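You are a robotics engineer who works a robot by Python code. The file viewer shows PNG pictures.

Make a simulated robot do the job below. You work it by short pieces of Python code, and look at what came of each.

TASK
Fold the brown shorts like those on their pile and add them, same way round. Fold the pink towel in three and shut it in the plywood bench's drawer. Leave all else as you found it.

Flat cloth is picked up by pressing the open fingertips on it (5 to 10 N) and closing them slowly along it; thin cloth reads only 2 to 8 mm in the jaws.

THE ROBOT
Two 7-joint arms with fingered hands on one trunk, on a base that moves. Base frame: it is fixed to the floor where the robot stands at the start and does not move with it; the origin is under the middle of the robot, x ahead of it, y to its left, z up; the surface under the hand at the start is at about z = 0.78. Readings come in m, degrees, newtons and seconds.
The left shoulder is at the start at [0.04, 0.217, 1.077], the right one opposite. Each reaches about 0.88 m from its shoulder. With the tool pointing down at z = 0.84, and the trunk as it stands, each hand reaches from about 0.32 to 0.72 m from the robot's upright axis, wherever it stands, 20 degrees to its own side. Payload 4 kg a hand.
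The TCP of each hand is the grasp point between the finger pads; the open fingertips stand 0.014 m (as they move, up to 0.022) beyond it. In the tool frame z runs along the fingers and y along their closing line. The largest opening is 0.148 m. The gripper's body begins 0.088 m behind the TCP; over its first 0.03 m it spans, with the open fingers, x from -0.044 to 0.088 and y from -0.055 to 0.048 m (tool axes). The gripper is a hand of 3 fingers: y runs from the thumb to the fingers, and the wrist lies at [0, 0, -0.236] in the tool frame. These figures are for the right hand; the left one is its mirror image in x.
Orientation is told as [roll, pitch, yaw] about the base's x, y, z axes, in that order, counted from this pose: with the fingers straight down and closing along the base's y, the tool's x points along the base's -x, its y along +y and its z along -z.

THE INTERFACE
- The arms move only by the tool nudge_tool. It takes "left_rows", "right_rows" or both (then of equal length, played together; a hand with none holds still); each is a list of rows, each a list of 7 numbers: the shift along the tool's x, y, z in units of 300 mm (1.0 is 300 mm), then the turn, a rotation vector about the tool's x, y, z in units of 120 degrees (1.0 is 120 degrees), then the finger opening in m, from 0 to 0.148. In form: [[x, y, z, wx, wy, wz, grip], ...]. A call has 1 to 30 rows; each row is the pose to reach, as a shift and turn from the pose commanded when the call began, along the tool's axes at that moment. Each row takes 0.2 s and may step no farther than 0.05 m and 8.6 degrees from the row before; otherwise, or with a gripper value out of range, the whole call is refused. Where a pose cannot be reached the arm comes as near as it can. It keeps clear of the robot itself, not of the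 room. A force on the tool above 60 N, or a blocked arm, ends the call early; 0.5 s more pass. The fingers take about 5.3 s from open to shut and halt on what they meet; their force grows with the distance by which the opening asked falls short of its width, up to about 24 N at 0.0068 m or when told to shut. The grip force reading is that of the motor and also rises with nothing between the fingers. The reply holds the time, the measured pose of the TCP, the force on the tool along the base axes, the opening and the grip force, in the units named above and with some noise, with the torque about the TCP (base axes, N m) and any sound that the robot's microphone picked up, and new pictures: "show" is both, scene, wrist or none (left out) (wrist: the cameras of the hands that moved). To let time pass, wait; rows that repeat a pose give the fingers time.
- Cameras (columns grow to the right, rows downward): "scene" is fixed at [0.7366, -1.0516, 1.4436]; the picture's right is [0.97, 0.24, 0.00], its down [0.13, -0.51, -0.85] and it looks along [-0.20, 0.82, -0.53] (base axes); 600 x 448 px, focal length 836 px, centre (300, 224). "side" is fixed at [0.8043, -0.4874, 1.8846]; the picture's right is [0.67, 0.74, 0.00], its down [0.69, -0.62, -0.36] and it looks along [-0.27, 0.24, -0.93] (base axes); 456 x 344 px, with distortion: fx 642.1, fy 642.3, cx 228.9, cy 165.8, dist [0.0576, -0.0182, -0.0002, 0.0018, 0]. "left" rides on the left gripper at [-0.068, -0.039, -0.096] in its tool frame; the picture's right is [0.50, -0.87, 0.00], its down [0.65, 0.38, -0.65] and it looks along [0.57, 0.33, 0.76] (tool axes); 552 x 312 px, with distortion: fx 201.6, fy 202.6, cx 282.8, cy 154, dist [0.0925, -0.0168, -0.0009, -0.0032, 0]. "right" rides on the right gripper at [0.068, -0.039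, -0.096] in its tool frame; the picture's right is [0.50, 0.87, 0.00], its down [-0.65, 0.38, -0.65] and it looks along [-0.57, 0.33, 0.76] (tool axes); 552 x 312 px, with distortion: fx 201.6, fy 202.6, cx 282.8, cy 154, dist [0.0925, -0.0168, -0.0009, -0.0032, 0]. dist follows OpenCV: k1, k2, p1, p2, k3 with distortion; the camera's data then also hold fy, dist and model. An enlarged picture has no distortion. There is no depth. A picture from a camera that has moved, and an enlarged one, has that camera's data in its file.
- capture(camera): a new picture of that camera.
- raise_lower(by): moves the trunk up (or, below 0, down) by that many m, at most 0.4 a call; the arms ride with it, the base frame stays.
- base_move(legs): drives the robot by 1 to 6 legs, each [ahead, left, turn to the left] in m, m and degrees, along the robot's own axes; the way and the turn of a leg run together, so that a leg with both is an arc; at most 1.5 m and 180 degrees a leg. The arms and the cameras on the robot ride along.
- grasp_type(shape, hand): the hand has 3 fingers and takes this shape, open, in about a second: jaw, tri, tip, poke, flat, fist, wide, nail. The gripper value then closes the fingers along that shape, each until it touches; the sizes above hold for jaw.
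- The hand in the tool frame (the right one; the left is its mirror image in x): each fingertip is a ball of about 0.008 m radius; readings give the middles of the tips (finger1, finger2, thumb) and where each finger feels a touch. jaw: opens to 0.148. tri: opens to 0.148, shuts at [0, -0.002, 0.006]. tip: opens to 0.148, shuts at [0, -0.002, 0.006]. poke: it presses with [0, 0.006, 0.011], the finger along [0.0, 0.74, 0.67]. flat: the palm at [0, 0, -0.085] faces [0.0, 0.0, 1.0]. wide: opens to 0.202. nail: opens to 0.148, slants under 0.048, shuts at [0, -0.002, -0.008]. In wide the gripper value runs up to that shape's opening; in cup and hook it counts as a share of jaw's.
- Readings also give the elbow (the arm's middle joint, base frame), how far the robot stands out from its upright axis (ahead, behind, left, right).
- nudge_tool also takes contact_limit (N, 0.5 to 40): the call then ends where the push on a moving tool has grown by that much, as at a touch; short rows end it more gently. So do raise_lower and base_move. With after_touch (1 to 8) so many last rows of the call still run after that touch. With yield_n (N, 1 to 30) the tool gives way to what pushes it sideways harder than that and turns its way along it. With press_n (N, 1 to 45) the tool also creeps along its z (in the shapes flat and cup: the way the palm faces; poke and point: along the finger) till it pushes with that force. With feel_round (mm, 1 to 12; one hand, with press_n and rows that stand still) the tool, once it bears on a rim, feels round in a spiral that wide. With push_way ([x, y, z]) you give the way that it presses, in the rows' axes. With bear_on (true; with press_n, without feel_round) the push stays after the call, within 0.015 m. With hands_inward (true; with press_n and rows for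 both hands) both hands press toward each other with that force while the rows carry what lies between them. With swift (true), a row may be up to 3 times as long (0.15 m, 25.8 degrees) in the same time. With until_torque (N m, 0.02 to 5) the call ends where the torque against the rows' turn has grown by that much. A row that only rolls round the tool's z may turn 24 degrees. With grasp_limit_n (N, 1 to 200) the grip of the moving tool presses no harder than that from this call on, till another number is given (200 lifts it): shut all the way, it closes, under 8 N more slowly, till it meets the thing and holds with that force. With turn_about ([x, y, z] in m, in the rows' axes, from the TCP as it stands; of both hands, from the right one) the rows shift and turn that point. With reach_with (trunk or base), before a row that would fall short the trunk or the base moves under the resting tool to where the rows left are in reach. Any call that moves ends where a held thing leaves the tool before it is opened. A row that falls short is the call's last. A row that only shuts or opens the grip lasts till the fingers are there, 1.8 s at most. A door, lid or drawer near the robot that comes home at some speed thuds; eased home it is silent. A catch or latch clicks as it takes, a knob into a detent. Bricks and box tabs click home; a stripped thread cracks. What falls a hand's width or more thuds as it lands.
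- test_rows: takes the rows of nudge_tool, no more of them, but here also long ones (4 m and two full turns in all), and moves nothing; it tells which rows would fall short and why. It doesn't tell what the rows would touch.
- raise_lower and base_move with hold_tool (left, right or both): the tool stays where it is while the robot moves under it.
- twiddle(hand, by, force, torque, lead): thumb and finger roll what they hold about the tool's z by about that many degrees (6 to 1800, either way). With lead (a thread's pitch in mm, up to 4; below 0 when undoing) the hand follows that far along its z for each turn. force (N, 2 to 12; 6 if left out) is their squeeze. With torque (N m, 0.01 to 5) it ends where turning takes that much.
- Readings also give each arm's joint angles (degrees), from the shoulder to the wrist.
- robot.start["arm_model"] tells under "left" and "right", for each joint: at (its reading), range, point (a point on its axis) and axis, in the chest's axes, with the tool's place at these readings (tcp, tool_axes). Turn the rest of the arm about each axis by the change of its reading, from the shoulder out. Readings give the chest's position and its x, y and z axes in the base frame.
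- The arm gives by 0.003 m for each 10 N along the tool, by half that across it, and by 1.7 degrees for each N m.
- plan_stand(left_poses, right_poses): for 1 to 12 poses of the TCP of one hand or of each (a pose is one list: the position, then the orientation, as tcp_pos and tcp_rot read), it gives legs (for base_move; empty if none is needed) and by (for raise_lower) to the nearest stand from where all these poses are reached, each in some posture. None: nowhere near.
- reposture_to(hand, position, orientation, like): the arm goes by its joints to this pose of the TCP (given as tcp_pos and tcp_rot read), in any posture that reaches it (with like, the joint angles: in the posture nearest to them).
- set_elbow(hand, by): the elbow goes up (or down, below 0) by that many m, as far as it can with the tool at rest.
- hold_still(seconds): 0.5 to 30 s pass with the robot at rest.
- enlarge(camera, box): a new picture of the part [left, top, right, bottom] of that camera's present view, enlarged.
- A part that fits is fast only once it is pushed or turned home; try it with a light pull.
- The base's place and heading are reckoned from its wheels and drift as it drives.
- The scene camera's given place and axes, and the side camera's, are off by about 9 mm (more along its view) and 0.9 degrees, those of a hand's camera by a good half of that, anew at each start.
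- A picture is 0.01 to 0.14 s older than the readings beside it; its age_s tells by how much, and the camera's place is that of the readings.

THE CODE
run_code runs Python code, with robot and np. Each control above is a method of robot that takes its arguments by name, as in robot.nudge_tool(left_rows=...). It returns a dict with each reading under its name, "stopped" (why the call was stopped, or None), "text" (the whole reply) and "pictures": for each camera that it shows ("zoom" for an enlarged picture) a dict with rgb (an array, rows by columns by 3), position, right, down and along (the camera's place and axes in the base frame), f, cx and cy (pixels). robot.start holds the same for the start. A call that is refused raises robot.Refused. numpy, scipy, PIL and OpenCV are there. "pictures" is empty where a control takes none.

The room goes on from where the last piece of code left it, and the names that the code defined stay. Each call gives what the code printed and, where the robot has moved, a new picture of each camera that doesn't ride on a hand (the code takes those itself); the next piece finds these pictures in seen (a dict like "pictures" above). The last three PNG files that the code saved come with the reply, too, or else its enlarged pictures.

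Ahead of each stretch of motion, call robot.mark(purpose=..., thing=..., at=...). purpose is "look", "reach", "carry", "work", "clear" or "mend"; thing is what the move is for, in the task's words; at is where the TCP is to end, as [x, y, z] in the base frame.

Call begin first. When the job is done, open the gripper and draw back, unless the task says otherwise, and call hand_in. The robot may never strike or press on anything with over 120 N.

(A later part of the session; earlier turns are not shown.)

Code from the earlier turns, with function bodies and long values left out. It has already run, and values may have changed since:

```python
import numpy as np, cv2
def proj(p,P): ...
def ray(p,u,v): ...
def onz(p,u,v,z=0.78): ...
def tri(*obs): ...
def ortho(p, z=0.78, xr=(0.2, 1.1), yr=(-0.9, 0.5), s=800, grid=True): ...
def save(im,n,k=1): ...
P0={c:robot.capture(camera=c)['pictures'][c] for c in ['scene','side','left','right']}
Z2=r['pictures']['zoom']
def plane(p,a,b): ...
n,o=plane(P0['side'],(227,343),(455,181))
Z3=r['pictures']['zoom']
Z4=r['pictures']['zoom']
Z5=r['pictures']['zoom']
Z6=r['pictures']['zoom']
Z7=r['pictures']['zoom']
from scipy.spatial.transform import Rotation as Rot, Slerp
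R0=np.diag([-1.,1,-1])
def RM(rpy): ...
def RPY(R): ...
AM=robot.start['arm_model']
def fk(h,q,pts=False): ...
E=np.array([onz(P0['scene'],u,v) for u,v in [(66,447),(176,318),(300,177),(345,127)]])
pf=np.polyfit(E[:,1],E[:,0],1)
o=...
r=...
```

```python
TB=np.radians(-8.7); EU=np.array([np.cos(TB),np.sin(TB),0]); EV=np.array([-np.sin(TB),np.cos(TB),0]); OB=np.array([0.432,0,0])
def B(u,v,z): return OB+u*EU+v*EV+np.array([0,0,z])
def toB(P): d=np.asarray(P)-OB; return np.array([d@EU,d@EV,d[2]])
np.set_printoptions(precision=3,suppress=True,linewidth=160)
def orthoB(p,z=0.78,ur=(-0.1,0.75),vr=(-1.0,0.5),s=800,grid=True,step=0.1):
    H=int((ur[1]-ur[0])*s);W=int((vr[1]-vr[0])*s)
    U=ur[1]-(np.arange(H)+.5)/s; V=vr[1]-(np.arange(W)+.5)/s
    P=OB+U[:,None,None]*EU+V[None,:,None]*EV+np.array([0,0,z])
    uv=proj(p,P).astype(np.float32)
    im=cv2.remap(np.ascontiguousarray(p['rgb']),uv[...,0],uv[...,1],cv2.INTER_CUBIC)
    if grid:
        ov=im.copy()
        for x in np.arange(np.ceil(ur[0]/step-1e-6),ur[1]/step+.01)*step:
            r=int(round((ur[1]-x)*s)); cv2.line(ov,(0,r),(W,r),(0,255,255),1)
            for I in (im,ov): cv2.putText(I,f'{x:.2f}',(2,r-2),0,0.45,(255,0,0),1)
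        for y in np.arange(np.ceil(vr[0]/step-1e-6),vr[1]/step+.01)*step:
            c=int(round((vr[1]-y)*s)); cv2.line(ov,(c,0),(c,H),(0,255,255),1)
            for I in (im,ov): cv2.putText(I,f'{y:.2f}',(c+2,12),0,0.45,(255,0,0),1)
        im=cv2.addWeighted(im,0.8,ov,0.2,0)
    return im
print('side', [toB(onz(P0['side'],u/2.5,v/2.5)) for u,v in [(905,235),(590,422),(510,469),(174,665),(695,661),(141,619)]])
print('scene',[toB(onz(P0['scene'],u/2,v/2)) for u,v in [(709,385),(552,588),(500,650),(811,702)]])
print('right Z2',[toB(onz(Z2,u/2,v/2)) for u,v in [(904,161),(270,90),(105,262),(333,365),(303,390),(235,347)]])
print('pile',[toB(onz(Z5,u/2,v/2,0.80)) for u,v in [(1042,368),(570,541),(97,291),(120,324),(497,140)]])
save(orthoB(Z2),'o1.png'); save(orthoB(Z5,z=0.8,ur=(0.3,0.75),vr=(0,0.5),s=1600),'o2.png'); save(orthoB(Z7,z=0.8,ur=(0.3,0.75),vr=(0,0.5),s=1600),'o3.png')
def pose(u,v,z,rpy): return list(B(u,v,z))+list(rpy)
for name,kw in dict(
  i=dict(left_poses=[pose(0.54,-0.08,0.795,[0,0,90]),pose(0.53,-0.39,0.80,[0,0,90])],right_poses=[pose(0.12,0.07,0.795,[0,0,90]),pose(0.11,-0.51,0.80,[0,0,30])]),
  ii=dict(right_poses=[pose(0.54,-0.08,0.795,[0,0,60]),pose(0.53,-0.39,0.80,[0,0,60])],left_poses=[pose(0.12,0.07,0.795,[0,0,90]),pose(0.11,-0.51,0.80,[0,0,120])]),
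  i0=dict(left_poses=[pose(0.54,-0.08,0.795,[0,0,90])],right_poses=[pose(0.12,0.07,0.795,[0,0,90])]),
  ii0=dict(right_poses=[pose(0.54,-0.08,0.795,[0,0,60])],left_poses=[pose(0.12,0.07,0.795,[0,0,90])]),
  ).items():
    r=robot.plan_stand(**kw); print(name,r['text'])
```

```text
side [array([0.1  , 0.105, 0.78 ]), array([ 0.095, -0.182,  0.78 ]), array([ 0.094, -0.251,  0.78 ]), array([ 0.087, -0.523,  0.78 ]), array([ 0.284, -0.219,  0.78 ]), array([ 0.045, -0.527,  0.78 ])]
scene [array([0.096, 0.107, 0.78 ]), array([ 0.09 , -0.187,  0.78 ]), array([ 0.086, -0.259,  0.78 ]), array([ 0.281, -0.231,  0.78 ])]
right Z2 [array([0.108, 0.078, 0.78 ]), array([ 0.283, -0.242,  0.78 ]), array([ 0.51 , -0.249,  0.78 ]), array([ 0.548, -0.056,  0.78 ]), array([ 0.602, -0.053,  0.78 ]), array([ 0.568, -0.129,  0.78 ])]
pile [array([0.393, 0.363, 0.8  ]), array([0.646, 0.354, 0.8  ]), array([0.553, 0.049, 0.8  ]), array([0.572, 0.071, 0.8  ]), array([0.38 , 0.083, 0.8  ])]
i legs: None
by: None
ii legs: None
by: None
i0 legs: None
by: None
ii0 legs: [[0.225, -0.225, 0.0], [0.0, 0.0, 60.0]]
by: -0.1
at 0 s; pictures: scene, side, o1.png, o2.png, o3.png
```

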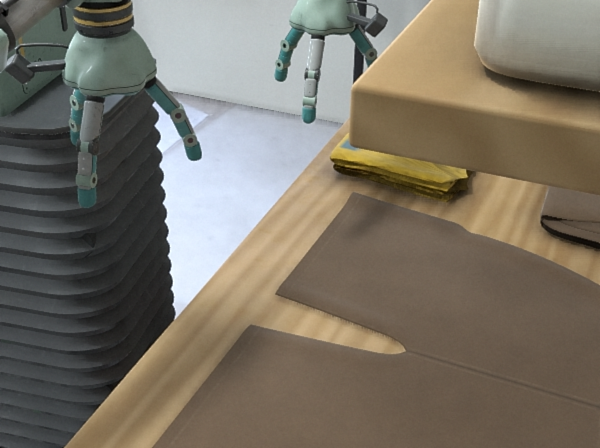

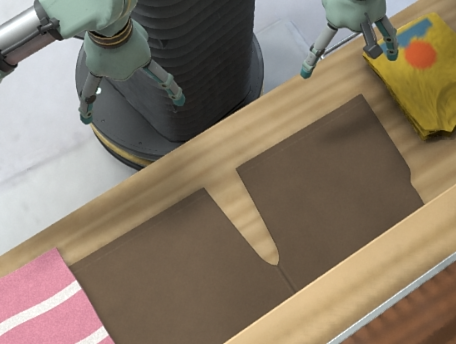

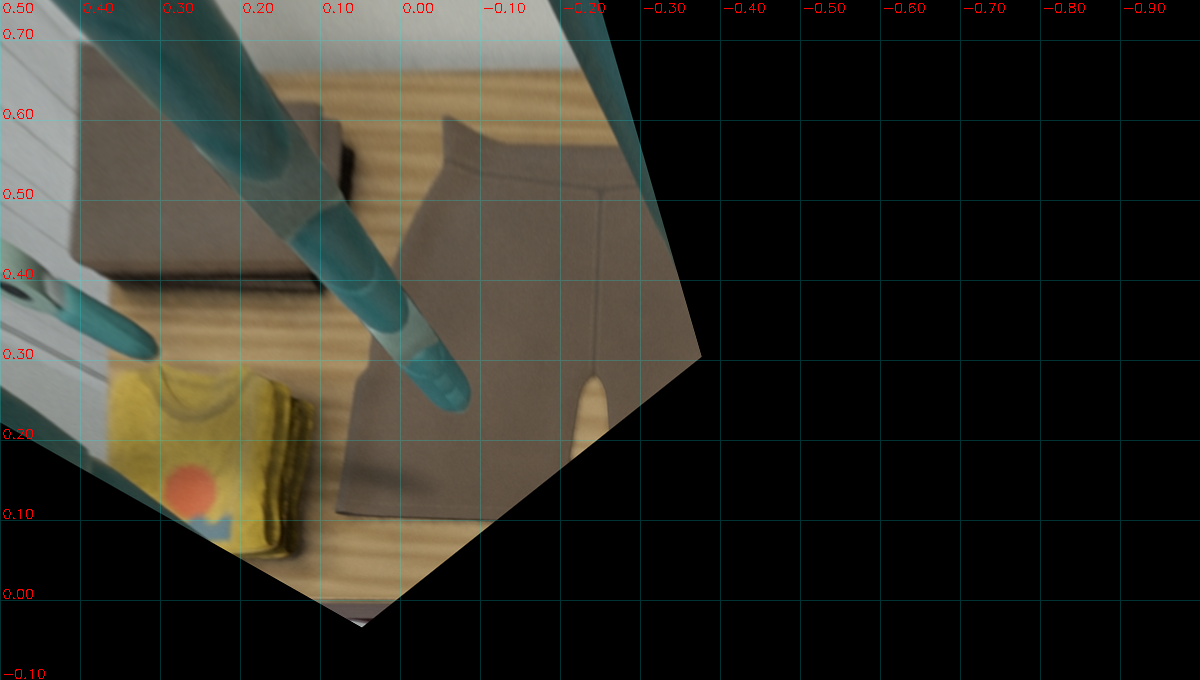

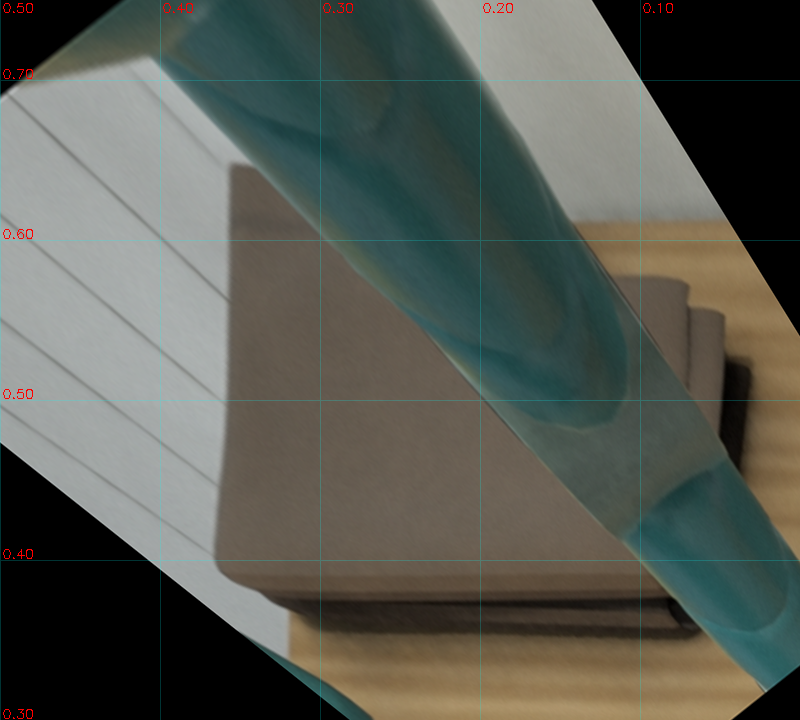

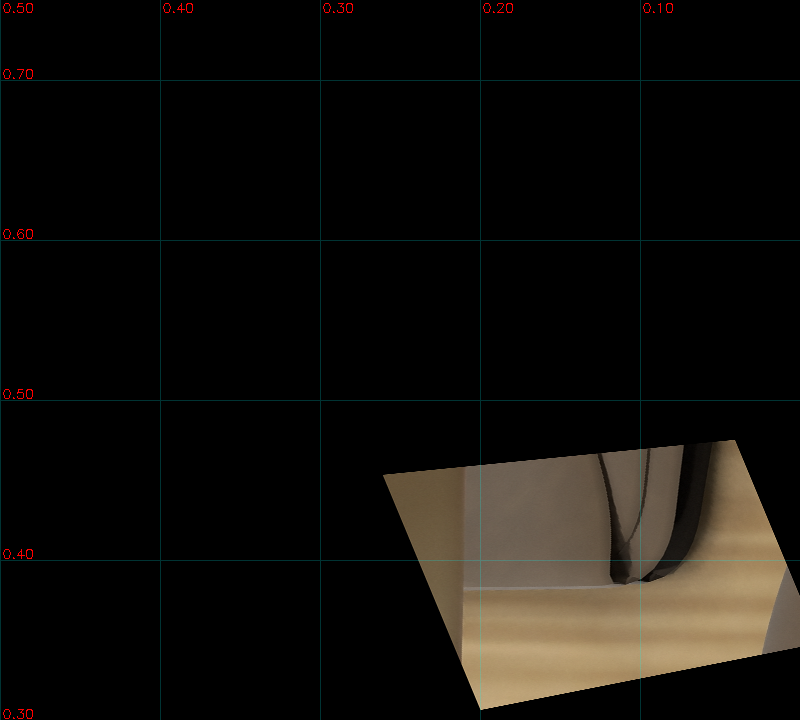

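```python
a=orthoB(P0['left'],z=0.0,ur=(-2.0,0.8),vr=(-2.2,1.6),s=280,step=0.5)
b=orthoB(P0['side'],z=0.0,ur=(-2.0,0.8),vr=(-2.2,1.6),s=280,step=0.5)
c=orthoB(P0['right'],z=0.0,ur=(-2.0,0.8),vr=(-2.2,1.6),s=280,step=0.5)
save(a,'o1.png');save(b,'o2.png');save(c,'o3.png')
print(toB([0,0,0]))
print('handle', toB(tri((Z3,590/2,322/2),(Z4,655/2,358/2))[0]),tri((Z3,590/2,322/2),(Z4,655/2,358/2))[1])
print('leg foot',toB(onz(Z4,395/2,60/2,0)))
```

```text
[-0.427 -0.065  0.   ]
handle [-0.034  0.112  0.703] [np.float64(0.002668846169526813), np.float64(0.002668846169526708)]
leg foot [0.041 0.343 0.   ]
at 0 s; pictures: o1.png, o2.png, o3.png
```

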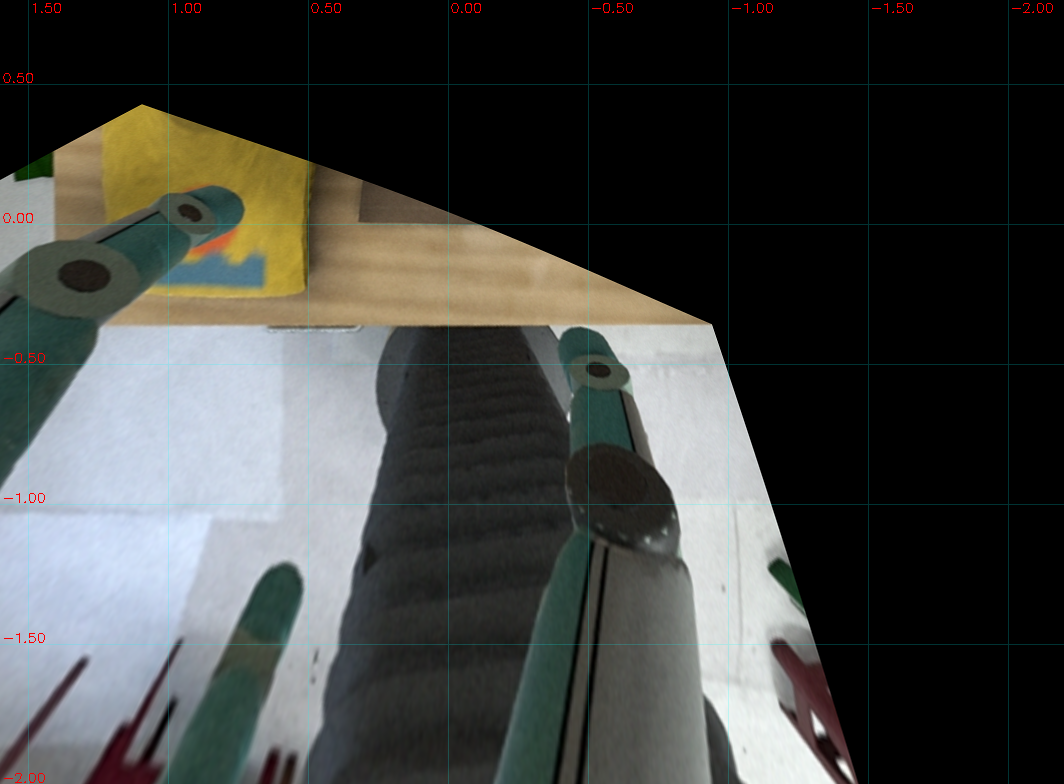

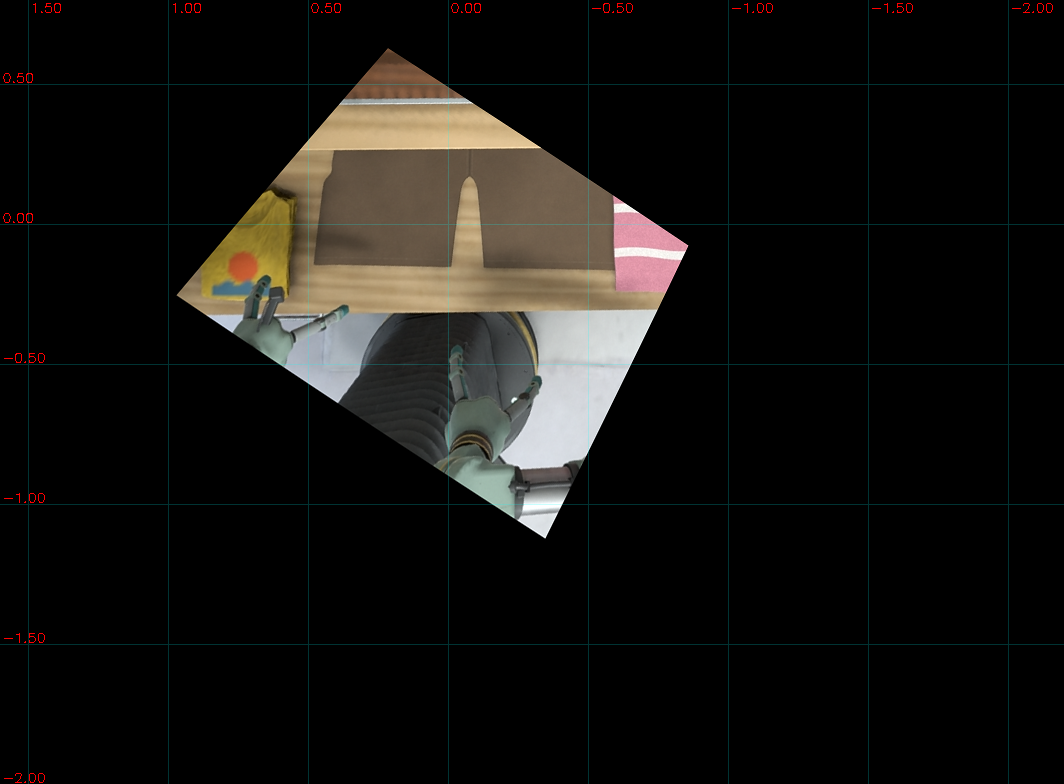

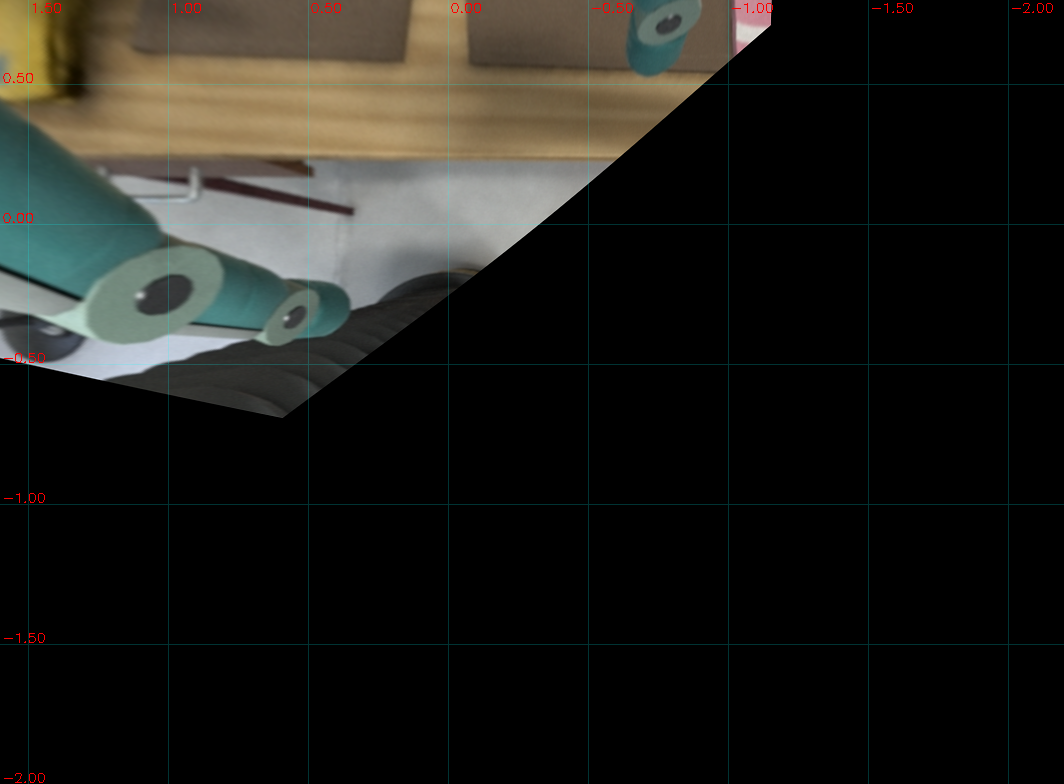

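```python
S=robot.start
def Rb(yaw,tilt=0,tdir=0):
    # yaw in bench frame; fingers lean by tilt toward bench direction tdir
    R=RM([0,0,yaw+np.degrees(TB)])
    a=np.radians(tdir)+TB; d=np.array([np.cos(a),np.sin(a),0])
    ax=np.cross([0,0,-1.],d)
    return Rot.from_rotvec(ax*np.radians(tilt)).as_matrix()@R
def cur(h): return np.array(S[h+'_tcp_pos']),RM(S[h+'_tcp_rot'])
def row(p0,R0_,p,R,g):
    return list(R0_.T@(p-p0)/0.3)+list(np.degrees(Rot.from_matrix(R0_.T@R).as_rotvec())/120)+[float(g)]
def Rz(a): return Rot.from_euler('z',a,degrees=True).as_matrix()
def hypo(stand,p,R):
    u0,v0,hd,dz=stand
    x,y,th=S['robot x, y, heading']
    A=Rz(th-(hd+np.degrees(TB)))
    return A@(p-B(u0,v0,dz))+np.array([x,y,0]),A@R
def test(stand,**kw):
    a={}
    for h,L in kw.items():
        p0,R_=cur(h); a[h+'_rows']=[row(p0,R_,*(hypo(stand,p,R) if stand is not None else (p,R)),0.04) for p,R in L]
    r=robot.test_rows(**a); return r
st=(-0.25,-0.19,60,0)
r=test(st,left=[(B(0.125,0.078,0.9),Rb(101)),(B(0.125,0.078,0.795),Rb(101))],right=[(B(0.545,-0.085,0.9),Rb(15)),(B(0.545,-0.085,0.795),Rb(15))])
print(r['text']); print(r.keys())
for v0 in [-0.65,-0.7,-0.75,-0.8,-0.85]:
  for tl,tr in [(0,20),(25,30)]:
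    st=(-0.25,v0,60,0)
    r=test(st,left=[(B(0.115,-0.51,0.9),Rb(101,tl,90)),(B(0.115,-0.51,0.80),Rb(101,tl,90))],right=[(B(0.545,-0.39,0.9),Rb(15,tr,60)),(B(0.545,-0.39,0.80),Rb(15,tr,60))])
    print(v0,tl,tr,r['text'])
```

```text
every row is in reach
left fingertips at the last pose, as now bent (base frame): [[0.446, -0.113, 0.79], [0.338, -0.206, 0.79], [0.473, -0.253, 0.791]]
right fingertips at the last pose, as now bent (base frame): [[0.467, -0.557, 0.791], [0.567, -0.657, 0.791], [0.43, -0.694, 0.791]]
dict_keys(['stopped', 'text', 'every row is in reach', 'left fingertips at the last pose, as now bent (base frame)', 'right fingertips at the last pose, as now bent (base frame)', 'pictures'])
-0.65 0 20 left hand would fall short: row 1, 2 (row 1: joint 2 at its end (1 is at the shoulder); short by 0.016 m and 1.0 degrees; no clear posture reaches the last pose from here; it does with the base -0.071 m ahead and -0.071 to the left; it does with the tool turned by [-15.0, 1.0, 0.0] degrees about the base axes; with reach_with the robot looks for a place from which the rows are in reach)
left fingertips at the last pose, as now bent (base frame): [[0.33, -0.168, 0.795], [0.222, -0.261, 0.795], [0.357, -0.308, 0.796]]
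right fingertips at the last pose, as now bent (base frame): [[0.604, -0.479, 0.789], [0.699, -0.58, 0.824], [0.57, -0.617, 0.777]]
-0.65 25 30 left hand would fall short: row 1, 2 (row 1: joint 2 at its end (1 is at the shoulder); short by 0.072 m and 10.0 degrees; no clear posture reaches the last pose from here; it does with the base 0.0 m ahead and -0.1 to the left; it does with the tool turned by [-28.0, 3.0, -11.0] degrees about the base axes; with reach_with the robot looks for a place from which the rows are in reach)
left fingertips at the last pose, as now bent (base frame): [[0.327, -0.17, 0.822], [0.231, -0.257, 0.763], [0.358, -0.307, 0.803]]
right fingertips at the last pose, as now bent (base frame): [[0.607, -0.479, 0.786], [0.694, -0.58, 0.837], [0.575, -0.617, 0.768]]
-0.7 0 20 every row is in reach
left fingertips at the last pose, as now bent (base frame): [[0.373, -0.143, 0.795], [0.266, -0.237, 0.795], [0.4, -0.283, 0.796]]
right fingertips at the last pose, as now bent (base frame): [[0.648, -0.454, 0.789], [0.742, -0.555, 0.824], [0.613, -0.592, 0.777]]
-0.7 25 30 left hand would fall short: row 1, 2 (row 1: joint 2 at its end (1 is at the shoulder); short by 0.04 m and 6.0 degrees; no clear posture reaches the last pose from here; it does with the base -0.071 m ahead and -0.071 to the left; it does with the tool turned by [-20.0, -18.0, -12.0] degrees about the base axes; with reach_with the robot looks for a place from which the rows are in reach)
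left fingertips at the last pose, as now bent (base frame): [[0.37, -0.145, 0.822], [0.274, -0.232, 0.763], [0.401, -0.282, 0.803]]
right fingertips at the last pose, as now bent (base frame): [[0.65, -0.454, 0.786], [0.737, -0.555, 0.837], [0.618, -0.592, 0.768]]
-0.75 0 20 right hand would fall short: row 1, 2 (row 1: the arm is stretched; short by 0.015 m and 2.0 degrees; no clear posture reaches the last pose from here; it does with the base 0.1 m ahead and 0.0 to the left; it does with the tool turned by [0.0, -30.0, 0.0] degrees about the base axes; with reach_with the robot looks for a place from which the rows are in reach)
left fingertips at the last pose, as now bent (base frame): [[0.416, -0.119, 0.795], [0.309, -0.212, 0.795], [0.443, -0.258, 0.796]]
right fingertips at the last pose, as now bent (base frame): [[0.691, -0.429, 0.789], [0.785, -0.53, 0.824], [0.656, -0.567, 0.777]]
-0.75 25 30 left hand would fall short: row 1, 2 (row 1: joint 2 at its end (1 is at the shoulder); short by 0.01 m and 2.0 degrees; no clear posture reaches the last pose from here; it does with the base -0.071 m ahead and -0.071 to the left; it does with the tool turned by [-10.0, -9.0, -6.0] degrees about the base axes; with reach_with the robot looks for a place from which the rows are in reach)
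left fingertips at the last pose, as now bent (base frame): [[0.414, -0.12, 0.822], [0.318, -0.207, 0.763], [0.444, -0.257, 0.803]]
right fingertips at the last pose, as now bent (base frame): [[0.694, -0.429, 0.786], [0.78, -0.53, 0.837], [0.662, -0.567, 0.768]]
-0.8 0 20 right hand would fall short: row 1, 2 (row 1: the arm is stretched; short by 0.053 m and 6.0 degrees; no clear posture reaches the last pose from here; it does with the base 0.1 m ahead and 0.0 to the left; with reach_with the robot looks for a place from which the rows are in reach)
left fingertips at the last pose, as now bent (base frame): [[0.46, -0.094, 0.795], [0.352, -0.187, 0.795], [0.487, -0.233, 0.796]]
right fingertips at the last pose, as now bent (base frame): [[0.734, -0.404, 0.789], [0.829, -0.505, 0.824], [0.7, -0.541, 0.777]]
-0.8 25 30 right hand would fall short: row 1, 2 (row 1: the arm is stretched; short by 0.008 m and 1.0 degrees; no clear posture reaches the last pose from here; it does with the base 0.1 m ahead and 0.0 to the left; it does with the tool turned by [0.0, -30.0, 0.0] degrees about the base axes; with reach_with the robot looks for a place from which the rows are in reach)
left fingertips at the last pose, as now bent (base frame): [[0.457, -0.095, 0.822], [0.361, -0.182, 0.763], [0.488, -0.232, 0.803]]
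right fingertips at the last pose, as now bent (base frame): [[0.737, -0.404, 0.786], [0.824, -0.505, 0.837], [0.705, -0.542, 0.768]]
-0.85 0 20 right hand would fall short: row 1, 2 (row 1: the arm is stretched; short by 0.091 m and 9.0 degrees; no clear posture reaches the last pose from here; it does with the base 0.2 m ahead and 0.0 to the left; with reach_with the robot looks for a place from which the rows are in reach)
left fingertips at the last pose, as now bent (base frame): [[0.503, -0.069, 0.795], [0.396, -0.162, 0.795], [0.53, -0.208, 0.796]]
right fingertips at the last pose, as now bent (base frame): [[0.778, -0.379, 0.789], [0.872, -0.48, 0.824], [0.743, -0.516, 0.777]]
-0.85 25 30 right hand would fall short: row 1, 2 (row 1: the arm is stretched; short by 0.05 m and 5.0 degrees; no clear posture reaches the last pose from here; it does with the base 0.1 m ahead and 0.0 to the left; with reach_with the robot looks for a place from which the rows are in reach)
left fingertips at the last pose, as now bent (base frame): [[0.5, -0.07, 0.822], [0.404, -0.157, 0.763], [0.531, -0.208, 0.803]]
right fingertips at the last pose, as now bent (base frame): [[0.78, -0.379, 0.786], [0.867, -0.48, 0.837], [0.748, -0.517, 0.768]]
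at 0 s; pictures: scene, side
```

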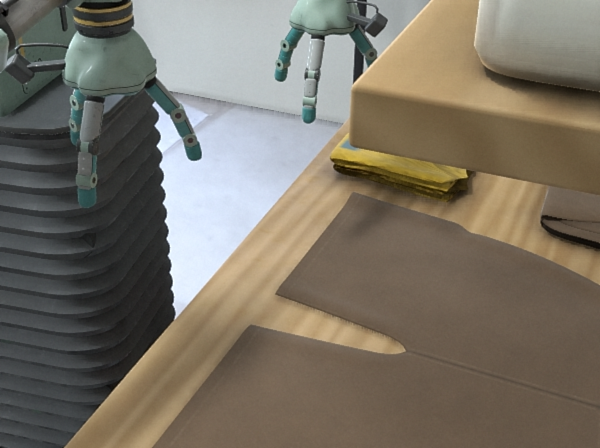

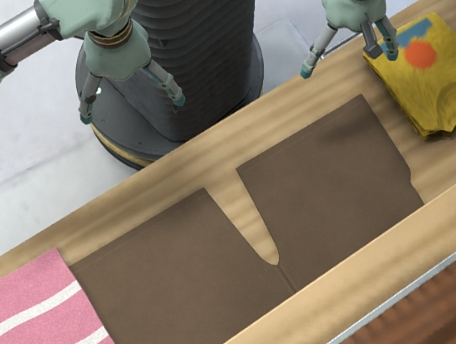

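```python
def tips(h,s=None):
    s=s or S
    p=np.array(s[h+'_tcp_pos']);R=RM(s[h+'_tcp_rot']); return np.array([p+R@np.array(t) for t in s[h+'_fingertips']])
def draw(p,pts,k=2,rad=0.008,col=(255,0,0)):
    im=cv2.resize(p['rgb'],None,fx=k,fy=k,interpolation=cv2.INTER_CUBIC)
    for P in pts:
        uv=proj(p,P); z=(np.array(P)-p['position'])@p['along']
        if z>0 and np.all(np.abs(uv)<5000): cv2.circle(im,(int(round(uv[0]*k*8)),int(round(uv[1]*k*8))),int(rad/z*p['f']*k*8),col,1,cv2.LINE_AA,3)
    return im
T0=np.vstack([tips('left'),tips('right')])
Za=robot.enlarge(camera='scene',box=[50,30,390,220])['pictures']['zoom']
Zb=robot.enlarge(camera='side',box=[60,10,410,140])['pictures']['zoom']
save(draw(Za,T0,2),'o1.png');save(draw(Zb,T0,3),'o2.png')
save(np.vstack([draw(P0['left'],T0[:3],2),draw(P0['right'],T0[3:],2)]),'o3.png')
print(proj(Za,T0)*2,proj(Zb,T0)*3,proj(P0['left'],T0[:3])*2,proj(P0['right'],T0[3:])*2)
```

```text
[[1162.773  322.774]
 [ 828.67   288.404]
 [ 925.849  427.898]
 [ 126.271  511.346]
 [ 527.298  558.517]
 [ 159.378  720.149]] [[1281.635  296.871]
 [1042.311   82.903]
 [ 953.544  358.417]
 [ 227.815  228.291]
 [ 455.299  459.864]
 [  92.585  531.206]] [[277.914 143.805]
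 [566.929 427.748]
 [860.246 146.451]] [[863.233 147.298]
 [567.559 432.013]
 [260.703 146.723]]
at 0 s; pictures: o1.png, o2.png, o3.png
```

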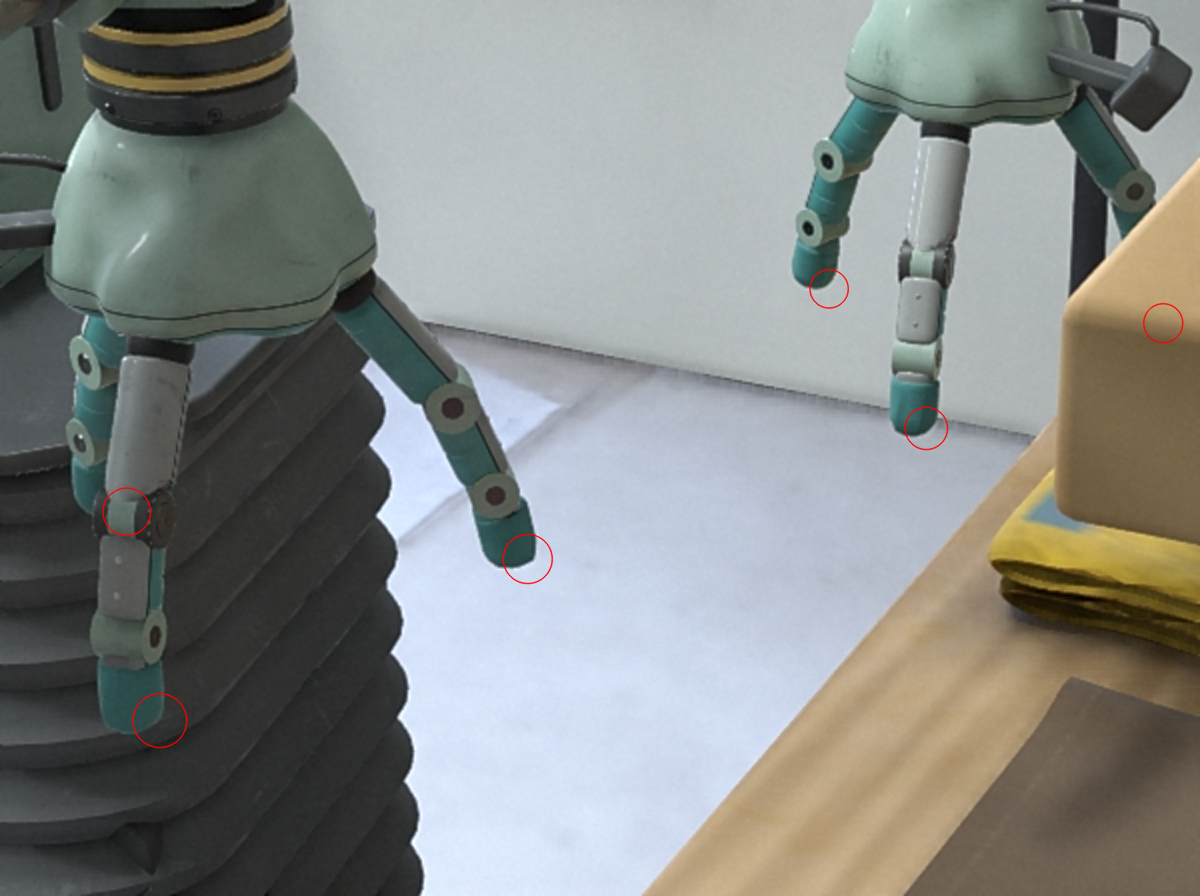

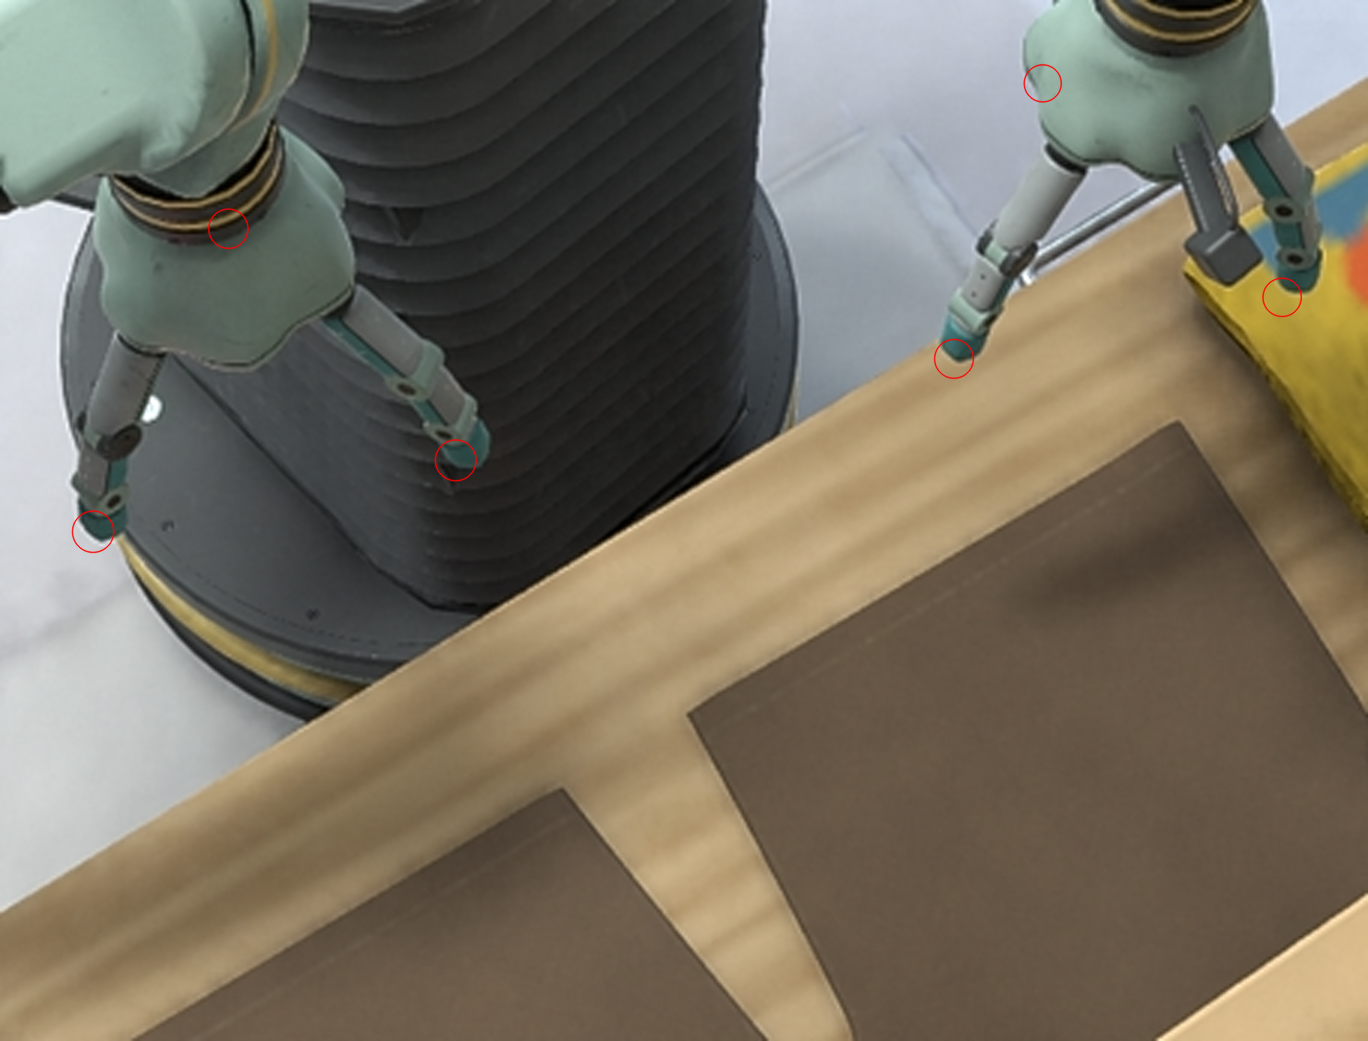

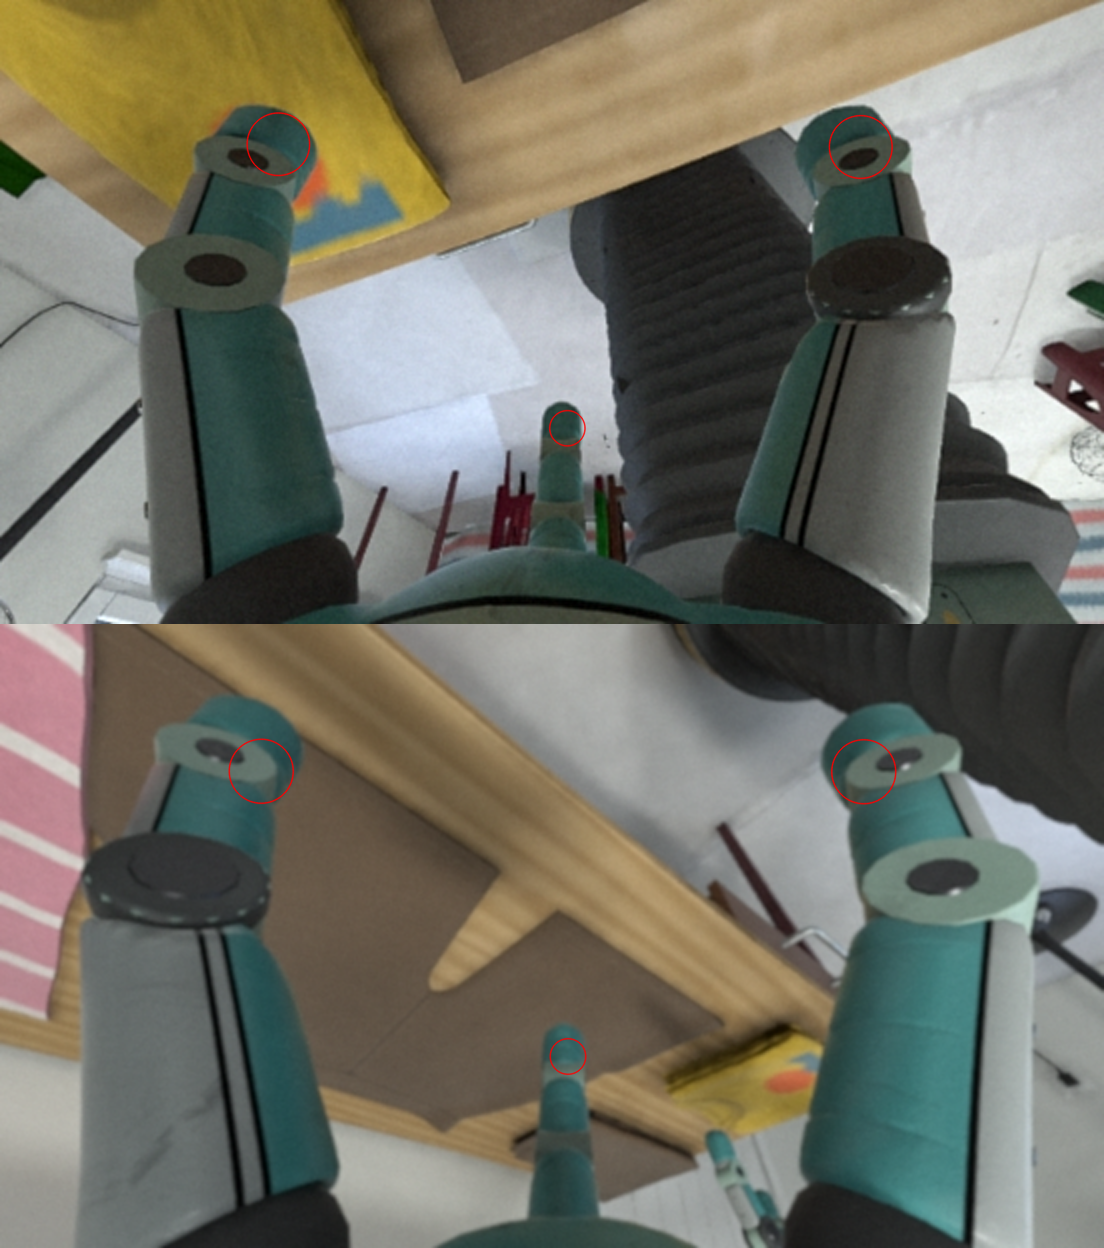

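```python
from scipy.optimize import least_squares
CAL={c:np.zeros(6) for c in ['scene','side','left','right']}
def cor(p,c,x=None):
    x=CAL[c] if x is None else x
    A=np.array([p['right'],p['down'],p['along']]).T
    U,_,Vt=np.linalg.svd(A);A=U@Vt
    q=dict(p); q['position']=np.array(p['position'])+A@x[:3]; A2=A@Rot.from_rotvec(x[3:]).as_matrix()
    q['right'],q['down'],q['along']=A2.T; return q
def resid(p,uv,X):
    o,d=ray(p,*uv); w=X-o; e=w-(w@d)*d; return e
KN=[('scene',Za,(815/2,265/2),T0[1]),('scene',Za,(914/2,411/2),T0[2]),('scene',Za,(508/2,541/2),T0[4]),('scene',Za,(130/2,703/2),T0[5]),('scene',Za,(96/2,487/2),T0[3]),
('side',Zb,(1298/3,272/3),T0[0]),('side',Zb,(963/3,341/3),T0[2]),('side',Zb,(466/3,446/3),T0[4]),('side',Zb,(103/3,518/3),T0[5]),
('left',P0['left'],(135,74),T0[0]),('left',P0['left'],(281,210.5),T0[1]),('left',P0['left'],(421.5,74),T0[2]),
('right',P0['right'],(434,63.5),T0[3]),('right',P0['right'],(281.5,210.5),T0[4]),('right',P0['right'],(127.5,60),T0[5])]
FE={'hLo':[('side',Zb,(1180/3,421/3)),('scene',Za,(1072/2,678/2)),('right',Z2,(452,80.5)),('left',P0['left'],(232,41))],
'hLi':[('side',Zb,(688/3,714/3)),('scene',P0['scene'],(276,294)),('right',Z6,(381,193))],
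'hRi':[('side',Zb,(564/3,788/3)),('scene',P0['scene'],(250,325)),('right',Z6,(338.5,165))],
'cr':[('side',P0['side'],(278,264.4)),('scene',P0['scene'],(405.5,351)),('right',Z2,(135,45))]}
ED=[('side',Zb,(0,912/3)),('side',Zb,(700/3,482/3)),('side',Zb,(1366/3,77/3)),('scene',P0['scene'],(66,447)),('scene',Za,(645/2,894/2)),('scene',Za,(1035/2,440/2)),('left',Z3,(0,259)),('left',Z3,(551,61)),('left',P0['left'],(545,2)),('right',Z4,(15,0)),('right',Z4,(353,275))]
def BA(zfix=None):
    names=list(FE); cams=list(CAL)
    def f(x):
        C={c:x[6*i:6*i+6] for i,c in enumerate(cams)}; zt=x[24]; e0,e1=x[25:27]; r=[]
        for c in cams:
            s=(0.006,0.009) if c in('scene','side') else (0.0035,0.0055)
            r+=list(C[c][:3]/s[0])+list(C[c][3:]/s[1])
        r.append((zt-0.78)/0.01 if zfix is None else (zt-zfix)/0.001)
        for c,p,uv,X in KN: r+=list(resid(cor(p,c,C[c]),uv,X)/0.0015)
        for i,n in enumerate(names):
            X=np.array([x[27+2*i],x[28+2*i],zt+0.002])
            for c,p,uv in FE[n]: r+=list(resid(cor(p,c,C[c]),uv,X)/0.0015)
        for c,p,uv in ED:
            X=onz(cor(p,c,C[c]),*uv,zt-0.002); r.append((X[0]-e0-e1*X[1])/0.003)
        return np.array(r)
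    x0=np.r_[np.concatenate([CAL[c] for c in cams]),0.78,0.432,0.153,np.concatenate([onz(FE[n][0][1],*FE[n][0][2])[:2] for n in names])]
    s=least_squares(f,x0,x_scale=0.01)
    for i,c in enumerate(cams): CAL[c]=s.x[6*i:6*i+6]
    print('cost',s.cost,'zt',s.x[24],'edge',s.x[25],np.degrees(np.arctan(s.x[26])))
    for c in cams: print(c,CAL[c][:3]*1000,np.degrees(CAL[c][3:]))
    return {n:np.array([s.x[27+2*i],s.x[28+2*i],s.x[24]]) for i,n in enumerate(names)}
F=BA()
print({n:toB(v) for n,v in F.items()})
for c,p,uv in [('scene',Za,(385/2,410/2)),('scene',Za,(414/2,770/2)),('side',Zb,(765/3,20/3)),('side',Zb,(752/3,300/3))]:
    o,d=ray(cor(p,c),*uv); t=-(o[:2]@d[:2])/(d[:2]@d[:2]); X=o+t*d; print('bellows',X,np.linalg.norm(X[:2]),np.degrees(np.arctan2(X[1],X[0])))
for z in [0.2,0.25,0.3]: print(z,[onz(cor(Zb,'side'),u/3,v/3,z) for u,v in [(180,372),(300,490),(430,603),(490,607),(640,510),(745,410)]])
print([toB(onz(cor(Z2,'right'),u/2,v/2,F['cr'][2])) for u,v in [(105,262),(333,365),(303,390),(235,347)]])
```

```text
cost 19.690119845558968 zt 0.7783867706413967 edge 0.4339867290659286 8.697873236204734
scene [ 3.925 -3.326 10.872] [-0.478  0.106 -0.229]
side [ 0.264 -1.253  1.64 ] [-0.462 -0.349  0.572]
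left [ 2.382  0.673 -2.308] [-0.157 -0.057  0.11 ]
right [-0.235  4.387  1.193] [-0.148  0.538 -0.302]
{'hLo': array([0.107, 0.09 , 0.778]), 'hLi': array([ 0.099, -0.192,  0.778]), 'hRi': array([ 0.097, -0.262,  0.778]), 'cr': array([ 0.287, -0.233,  0.778])}
bellows [0.223 0.101 0.862] 0.24491655643185853 24.27793328487042
bellows [0.221 0.1   0.667] 0.24248456110342062 24.38926479274328
bellows [0.167 0.164 0.63 ] 0.2340322050603733 44.384667311626
bellows [0.168 0.164 0.3  ] 0.23436535332414446 44.363670580905584
0.2 [array([-0.12 , -0.153,  0.2  ]), array([ 0.017, -0.15 ,  0.2  ]), array([ 0.151, -0.138,  0.2  ]), array([ 0.183, -0.108,  0.2  ]), array([0.2  , 0.024, 0.2  ]), array([0.192, 0.137, 0.2  ])]
0.25 [array([-0.093, -0.163,  0.25 ]), array([ 0.04, -0.16,  0.25]), array([ 0.17 , -0.148,  0.25 ]), array([ 0.201, -0.119,  0.25 ]), array([0.217, 0.009, 0.25 ]), array([0.21 , 0.119, 0.25 ])]
0.3 [array([-0.065, -0.173,  0.3  ]), array([ 0.064, -0.17 ,  0.3  ]), array([ 0.19 , -0.159,  0.3  ]), array([ 0.22, -0.13,  0.3 ]), array([ 0.235, -0.006,  0.3  ]), array([0.228, 0.1  , 0.3  ])]
[array([ 0.52 , -0.238,  0.778]), array([ 0.558, -0.041,  0.778]), array([ 0.613, -0.038,  0.778]), array([ 0.578, -0.115,  0.778])]
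at 0 s; pictures: none, as the robot has not moved
```

```python
OB=np.array([0.434,0,0])
def short(r): return ' | '.join(l[:170] for l in r['text'].split('\n') if 'fingertips' not in l)
for hd,d,va,vb in [(60,0.245,-0.25,-0.71),(57,0.248,-0.23,-0.69),(55,0.25,-0.22,-0.68)]:
    print('---',hd)
    st=(-d,va,hd,0)
    Lp=[(B(0.133,0.06,0.9),Rb(101)),(B(0.133,0.06,0.795),Rb(101)),(B(0.135,-0.05,0.96),Rb(101,28,30))]
    Rp=[(B(0.555,-0.085,0.9),Rb(15)),(B(0.555,-0.085,0.795),Rb(15)),(B(0.535,-0.21,0.90),Rb(15,55,45))]
    print(short(test(st,left=Lp,right=Rp)))
    st=(-d,vb,hd,0)
    Lp=[(B(0.135,-0.05,0.96),Rb(101,28,30)),(B(0.125,-0.23,1.04),Rb(101,28,40)),(B(0.12,-0.38,0.94),Rb(101,20,40)),(B(0.118,-0.50,0.80),Rb(101,15,45))]
    Rp=[(B(0.535,-0.21,0.90),Rb(15,55,45)),(B(0.54,-0.25,0.91),Rb(15,50,50)),(B(0.54,-0.32,0.86),Rb(15,40,60)),(B(0.54,-0.38,0.80),Rb(15,30,65))]
    print(short(test(st,left=Lp,right=Rp)))
```

```text
--- 60
every row is in reach
left hand would fall short: row 1 (row 1: the arm is stretched; short by 0.011 m and 2.0 degrees; another posture of the arm reaches the last pose; with reach_with the ro
--- 57
every row is in reach
every row is in reach
--- 55
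every row is in reach
every row is in reach
at 0 s; pictures: scene, side
```

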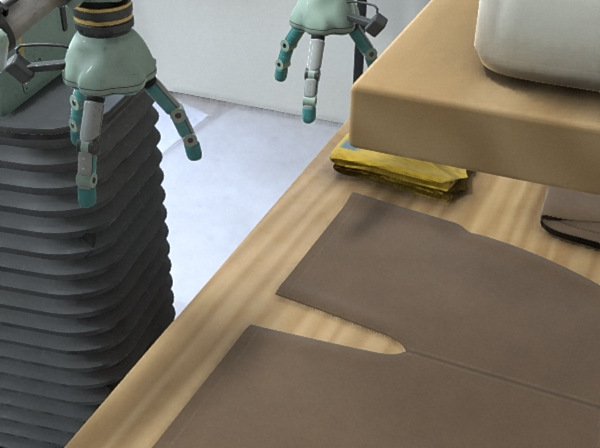

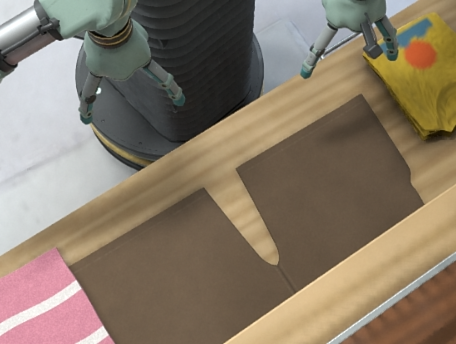

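```python
def upd(r):
    global S
    S={**S,**{k:v for k,v in r.items() if k!='pictures'}}
    return r
def stand():
    x,y,th=S['robot x, y, heading']; b=toB([x,y,0]); return b[0],b[1],th-np.degrees(TB)
def leg_to(u,v,hd):
    x,y,th=S['robot x, y, heading']; D=Rz(-th)@(B(u,v,0)-np.array([x,y,0])); a=hd+np.degrees(TB)-th
    t=np.radians(a); k=1 if abs(t)<1e-6 else (t/2)/np.sin(t/2)
    w=Rz(-a/2)@D*k; return [float(w[0]),float(w[1]),float(a)]
def status(hs=('left','right')):
    print('stopped',S.get('stopped'),'t',S['t'],'stand',np.array(stand()),'chest z',S['chest position'][2])
    for h in hs: print(h,toB(S[h+'_tcp_pos']).round(4),S[h+'_tcp_rot'],'F',S[h+'_contact_force'],'gap',S[h+'_finger_gap'],'gf',S[h+'_grip_force'],'q',S[h+'_joint angles'],'elb',toB(S[h+'_elbow']))
def cap(c): return cor(robot.capture(camera=c)['pictures'][c],c)
def zoom(c,box): return cor(robot.enlarge(camera=c,box=[int(b) for b in box])['pictures']['zoom'],c)
L=leg_to(-0.25,-0.22,57); print(L)
robot.mark(purpose='reach',thing='brown shorts',at=[float(x) for x in B(0.133,0.06,0.795)])
r=upd(robot.base_move(legs=[L])); print(r['text']); status()
P1={c:cap(c) for c in ['left','right']}
save(P1['left']['rgb'],'l.png',2);save(P1['right']['rgb'],'r.png',2)
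```

```text
[0.06857935095677054, -0.2325709829875667, 48.3]
t: 3.0
left_tcp_pos: [0.4744, 0.2131, 0.9733]
left_tcp_rot: [0.3, 0.2, 48.6]
left_contact_force: [-0.2, -0.1, 0.5]
left_moment: [0.01, -0.02, -0.01]
left_finger_gap: 0.1478
left_grip_force: 0.1
left_shape: jaw
left_fingertips: [[-0.0707, 0.0402, 0.0065], [0.0704, 0.0411, 0.006], [0.0002, -0.0817, 0.0058]]
left_joint angles: [109.5, 13.9, -95.1, 84.6, -107.8, 111.9, -56.4]
left_elbow: [0.202, 0.285, 1.195]
right_tcp_pos: [0.6044, -0.1147, 1.0029]
right_tcp_rot: [0.2, 0.1, 48.6]
right_contact_force: [0.1, 0.0, -0.5]
right_moment: [0.01, 0.01, -0.01]
right_finger_gap: 0.1478
right_grip_force: 0.1
right_shape: jaw
right_fingertips: [[0.0711, 0.0411, 0.0058], [-0.0709, 0.0419, 0.006], [-0.0003, -0.0826, 0.0056]]
right_joint angles: [105.8, 61.5, -73.8, 126.4, -118.8, 139.8, 106.5]
right_elbow: [0.701, -0.357, 1.139]
trunk travel left (down, up): [-0.247, 0.259]
robot x, y, heading: [0.1561, -0.1841, 48.4]
stands out: [0.6, 0.28, 0.34, 0.6]
chest position: [0.1607, -0.1809, 1.0761]
chest axes: [[0.6612, 0.7502, -0.0044], [-0.7502, 0.6612, 0.0018], [0.0043, 0.0021, 1.0]]
stopped None t 3.0 stand [-0.247 -0.224 57.1  ] chest z 1.0761
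left [0.008 0.217 0.973] [0.3, 0.2, 48.6] F [-0.2, -0.1, 0.5] gap 0.1478 gf 0.1 q [109.5, 13.9, -95.1, 84.6, -107.8, 111.9, -56.4] elb [-0.272  0.247  1.195]
right [ 0.186 -0.088  1.003] [0.2, 0.1, 48.6] F [0.1, 0.0, -0.5] gap 0.1478 gf 0.1 q [105.8, 61.5, -73.8, 126.4, -118.8, 139.8, 106.5] elb [ 0.318 -0.313  1.139]
at 3 s; pictures: scene, side, l.png, r.png
```

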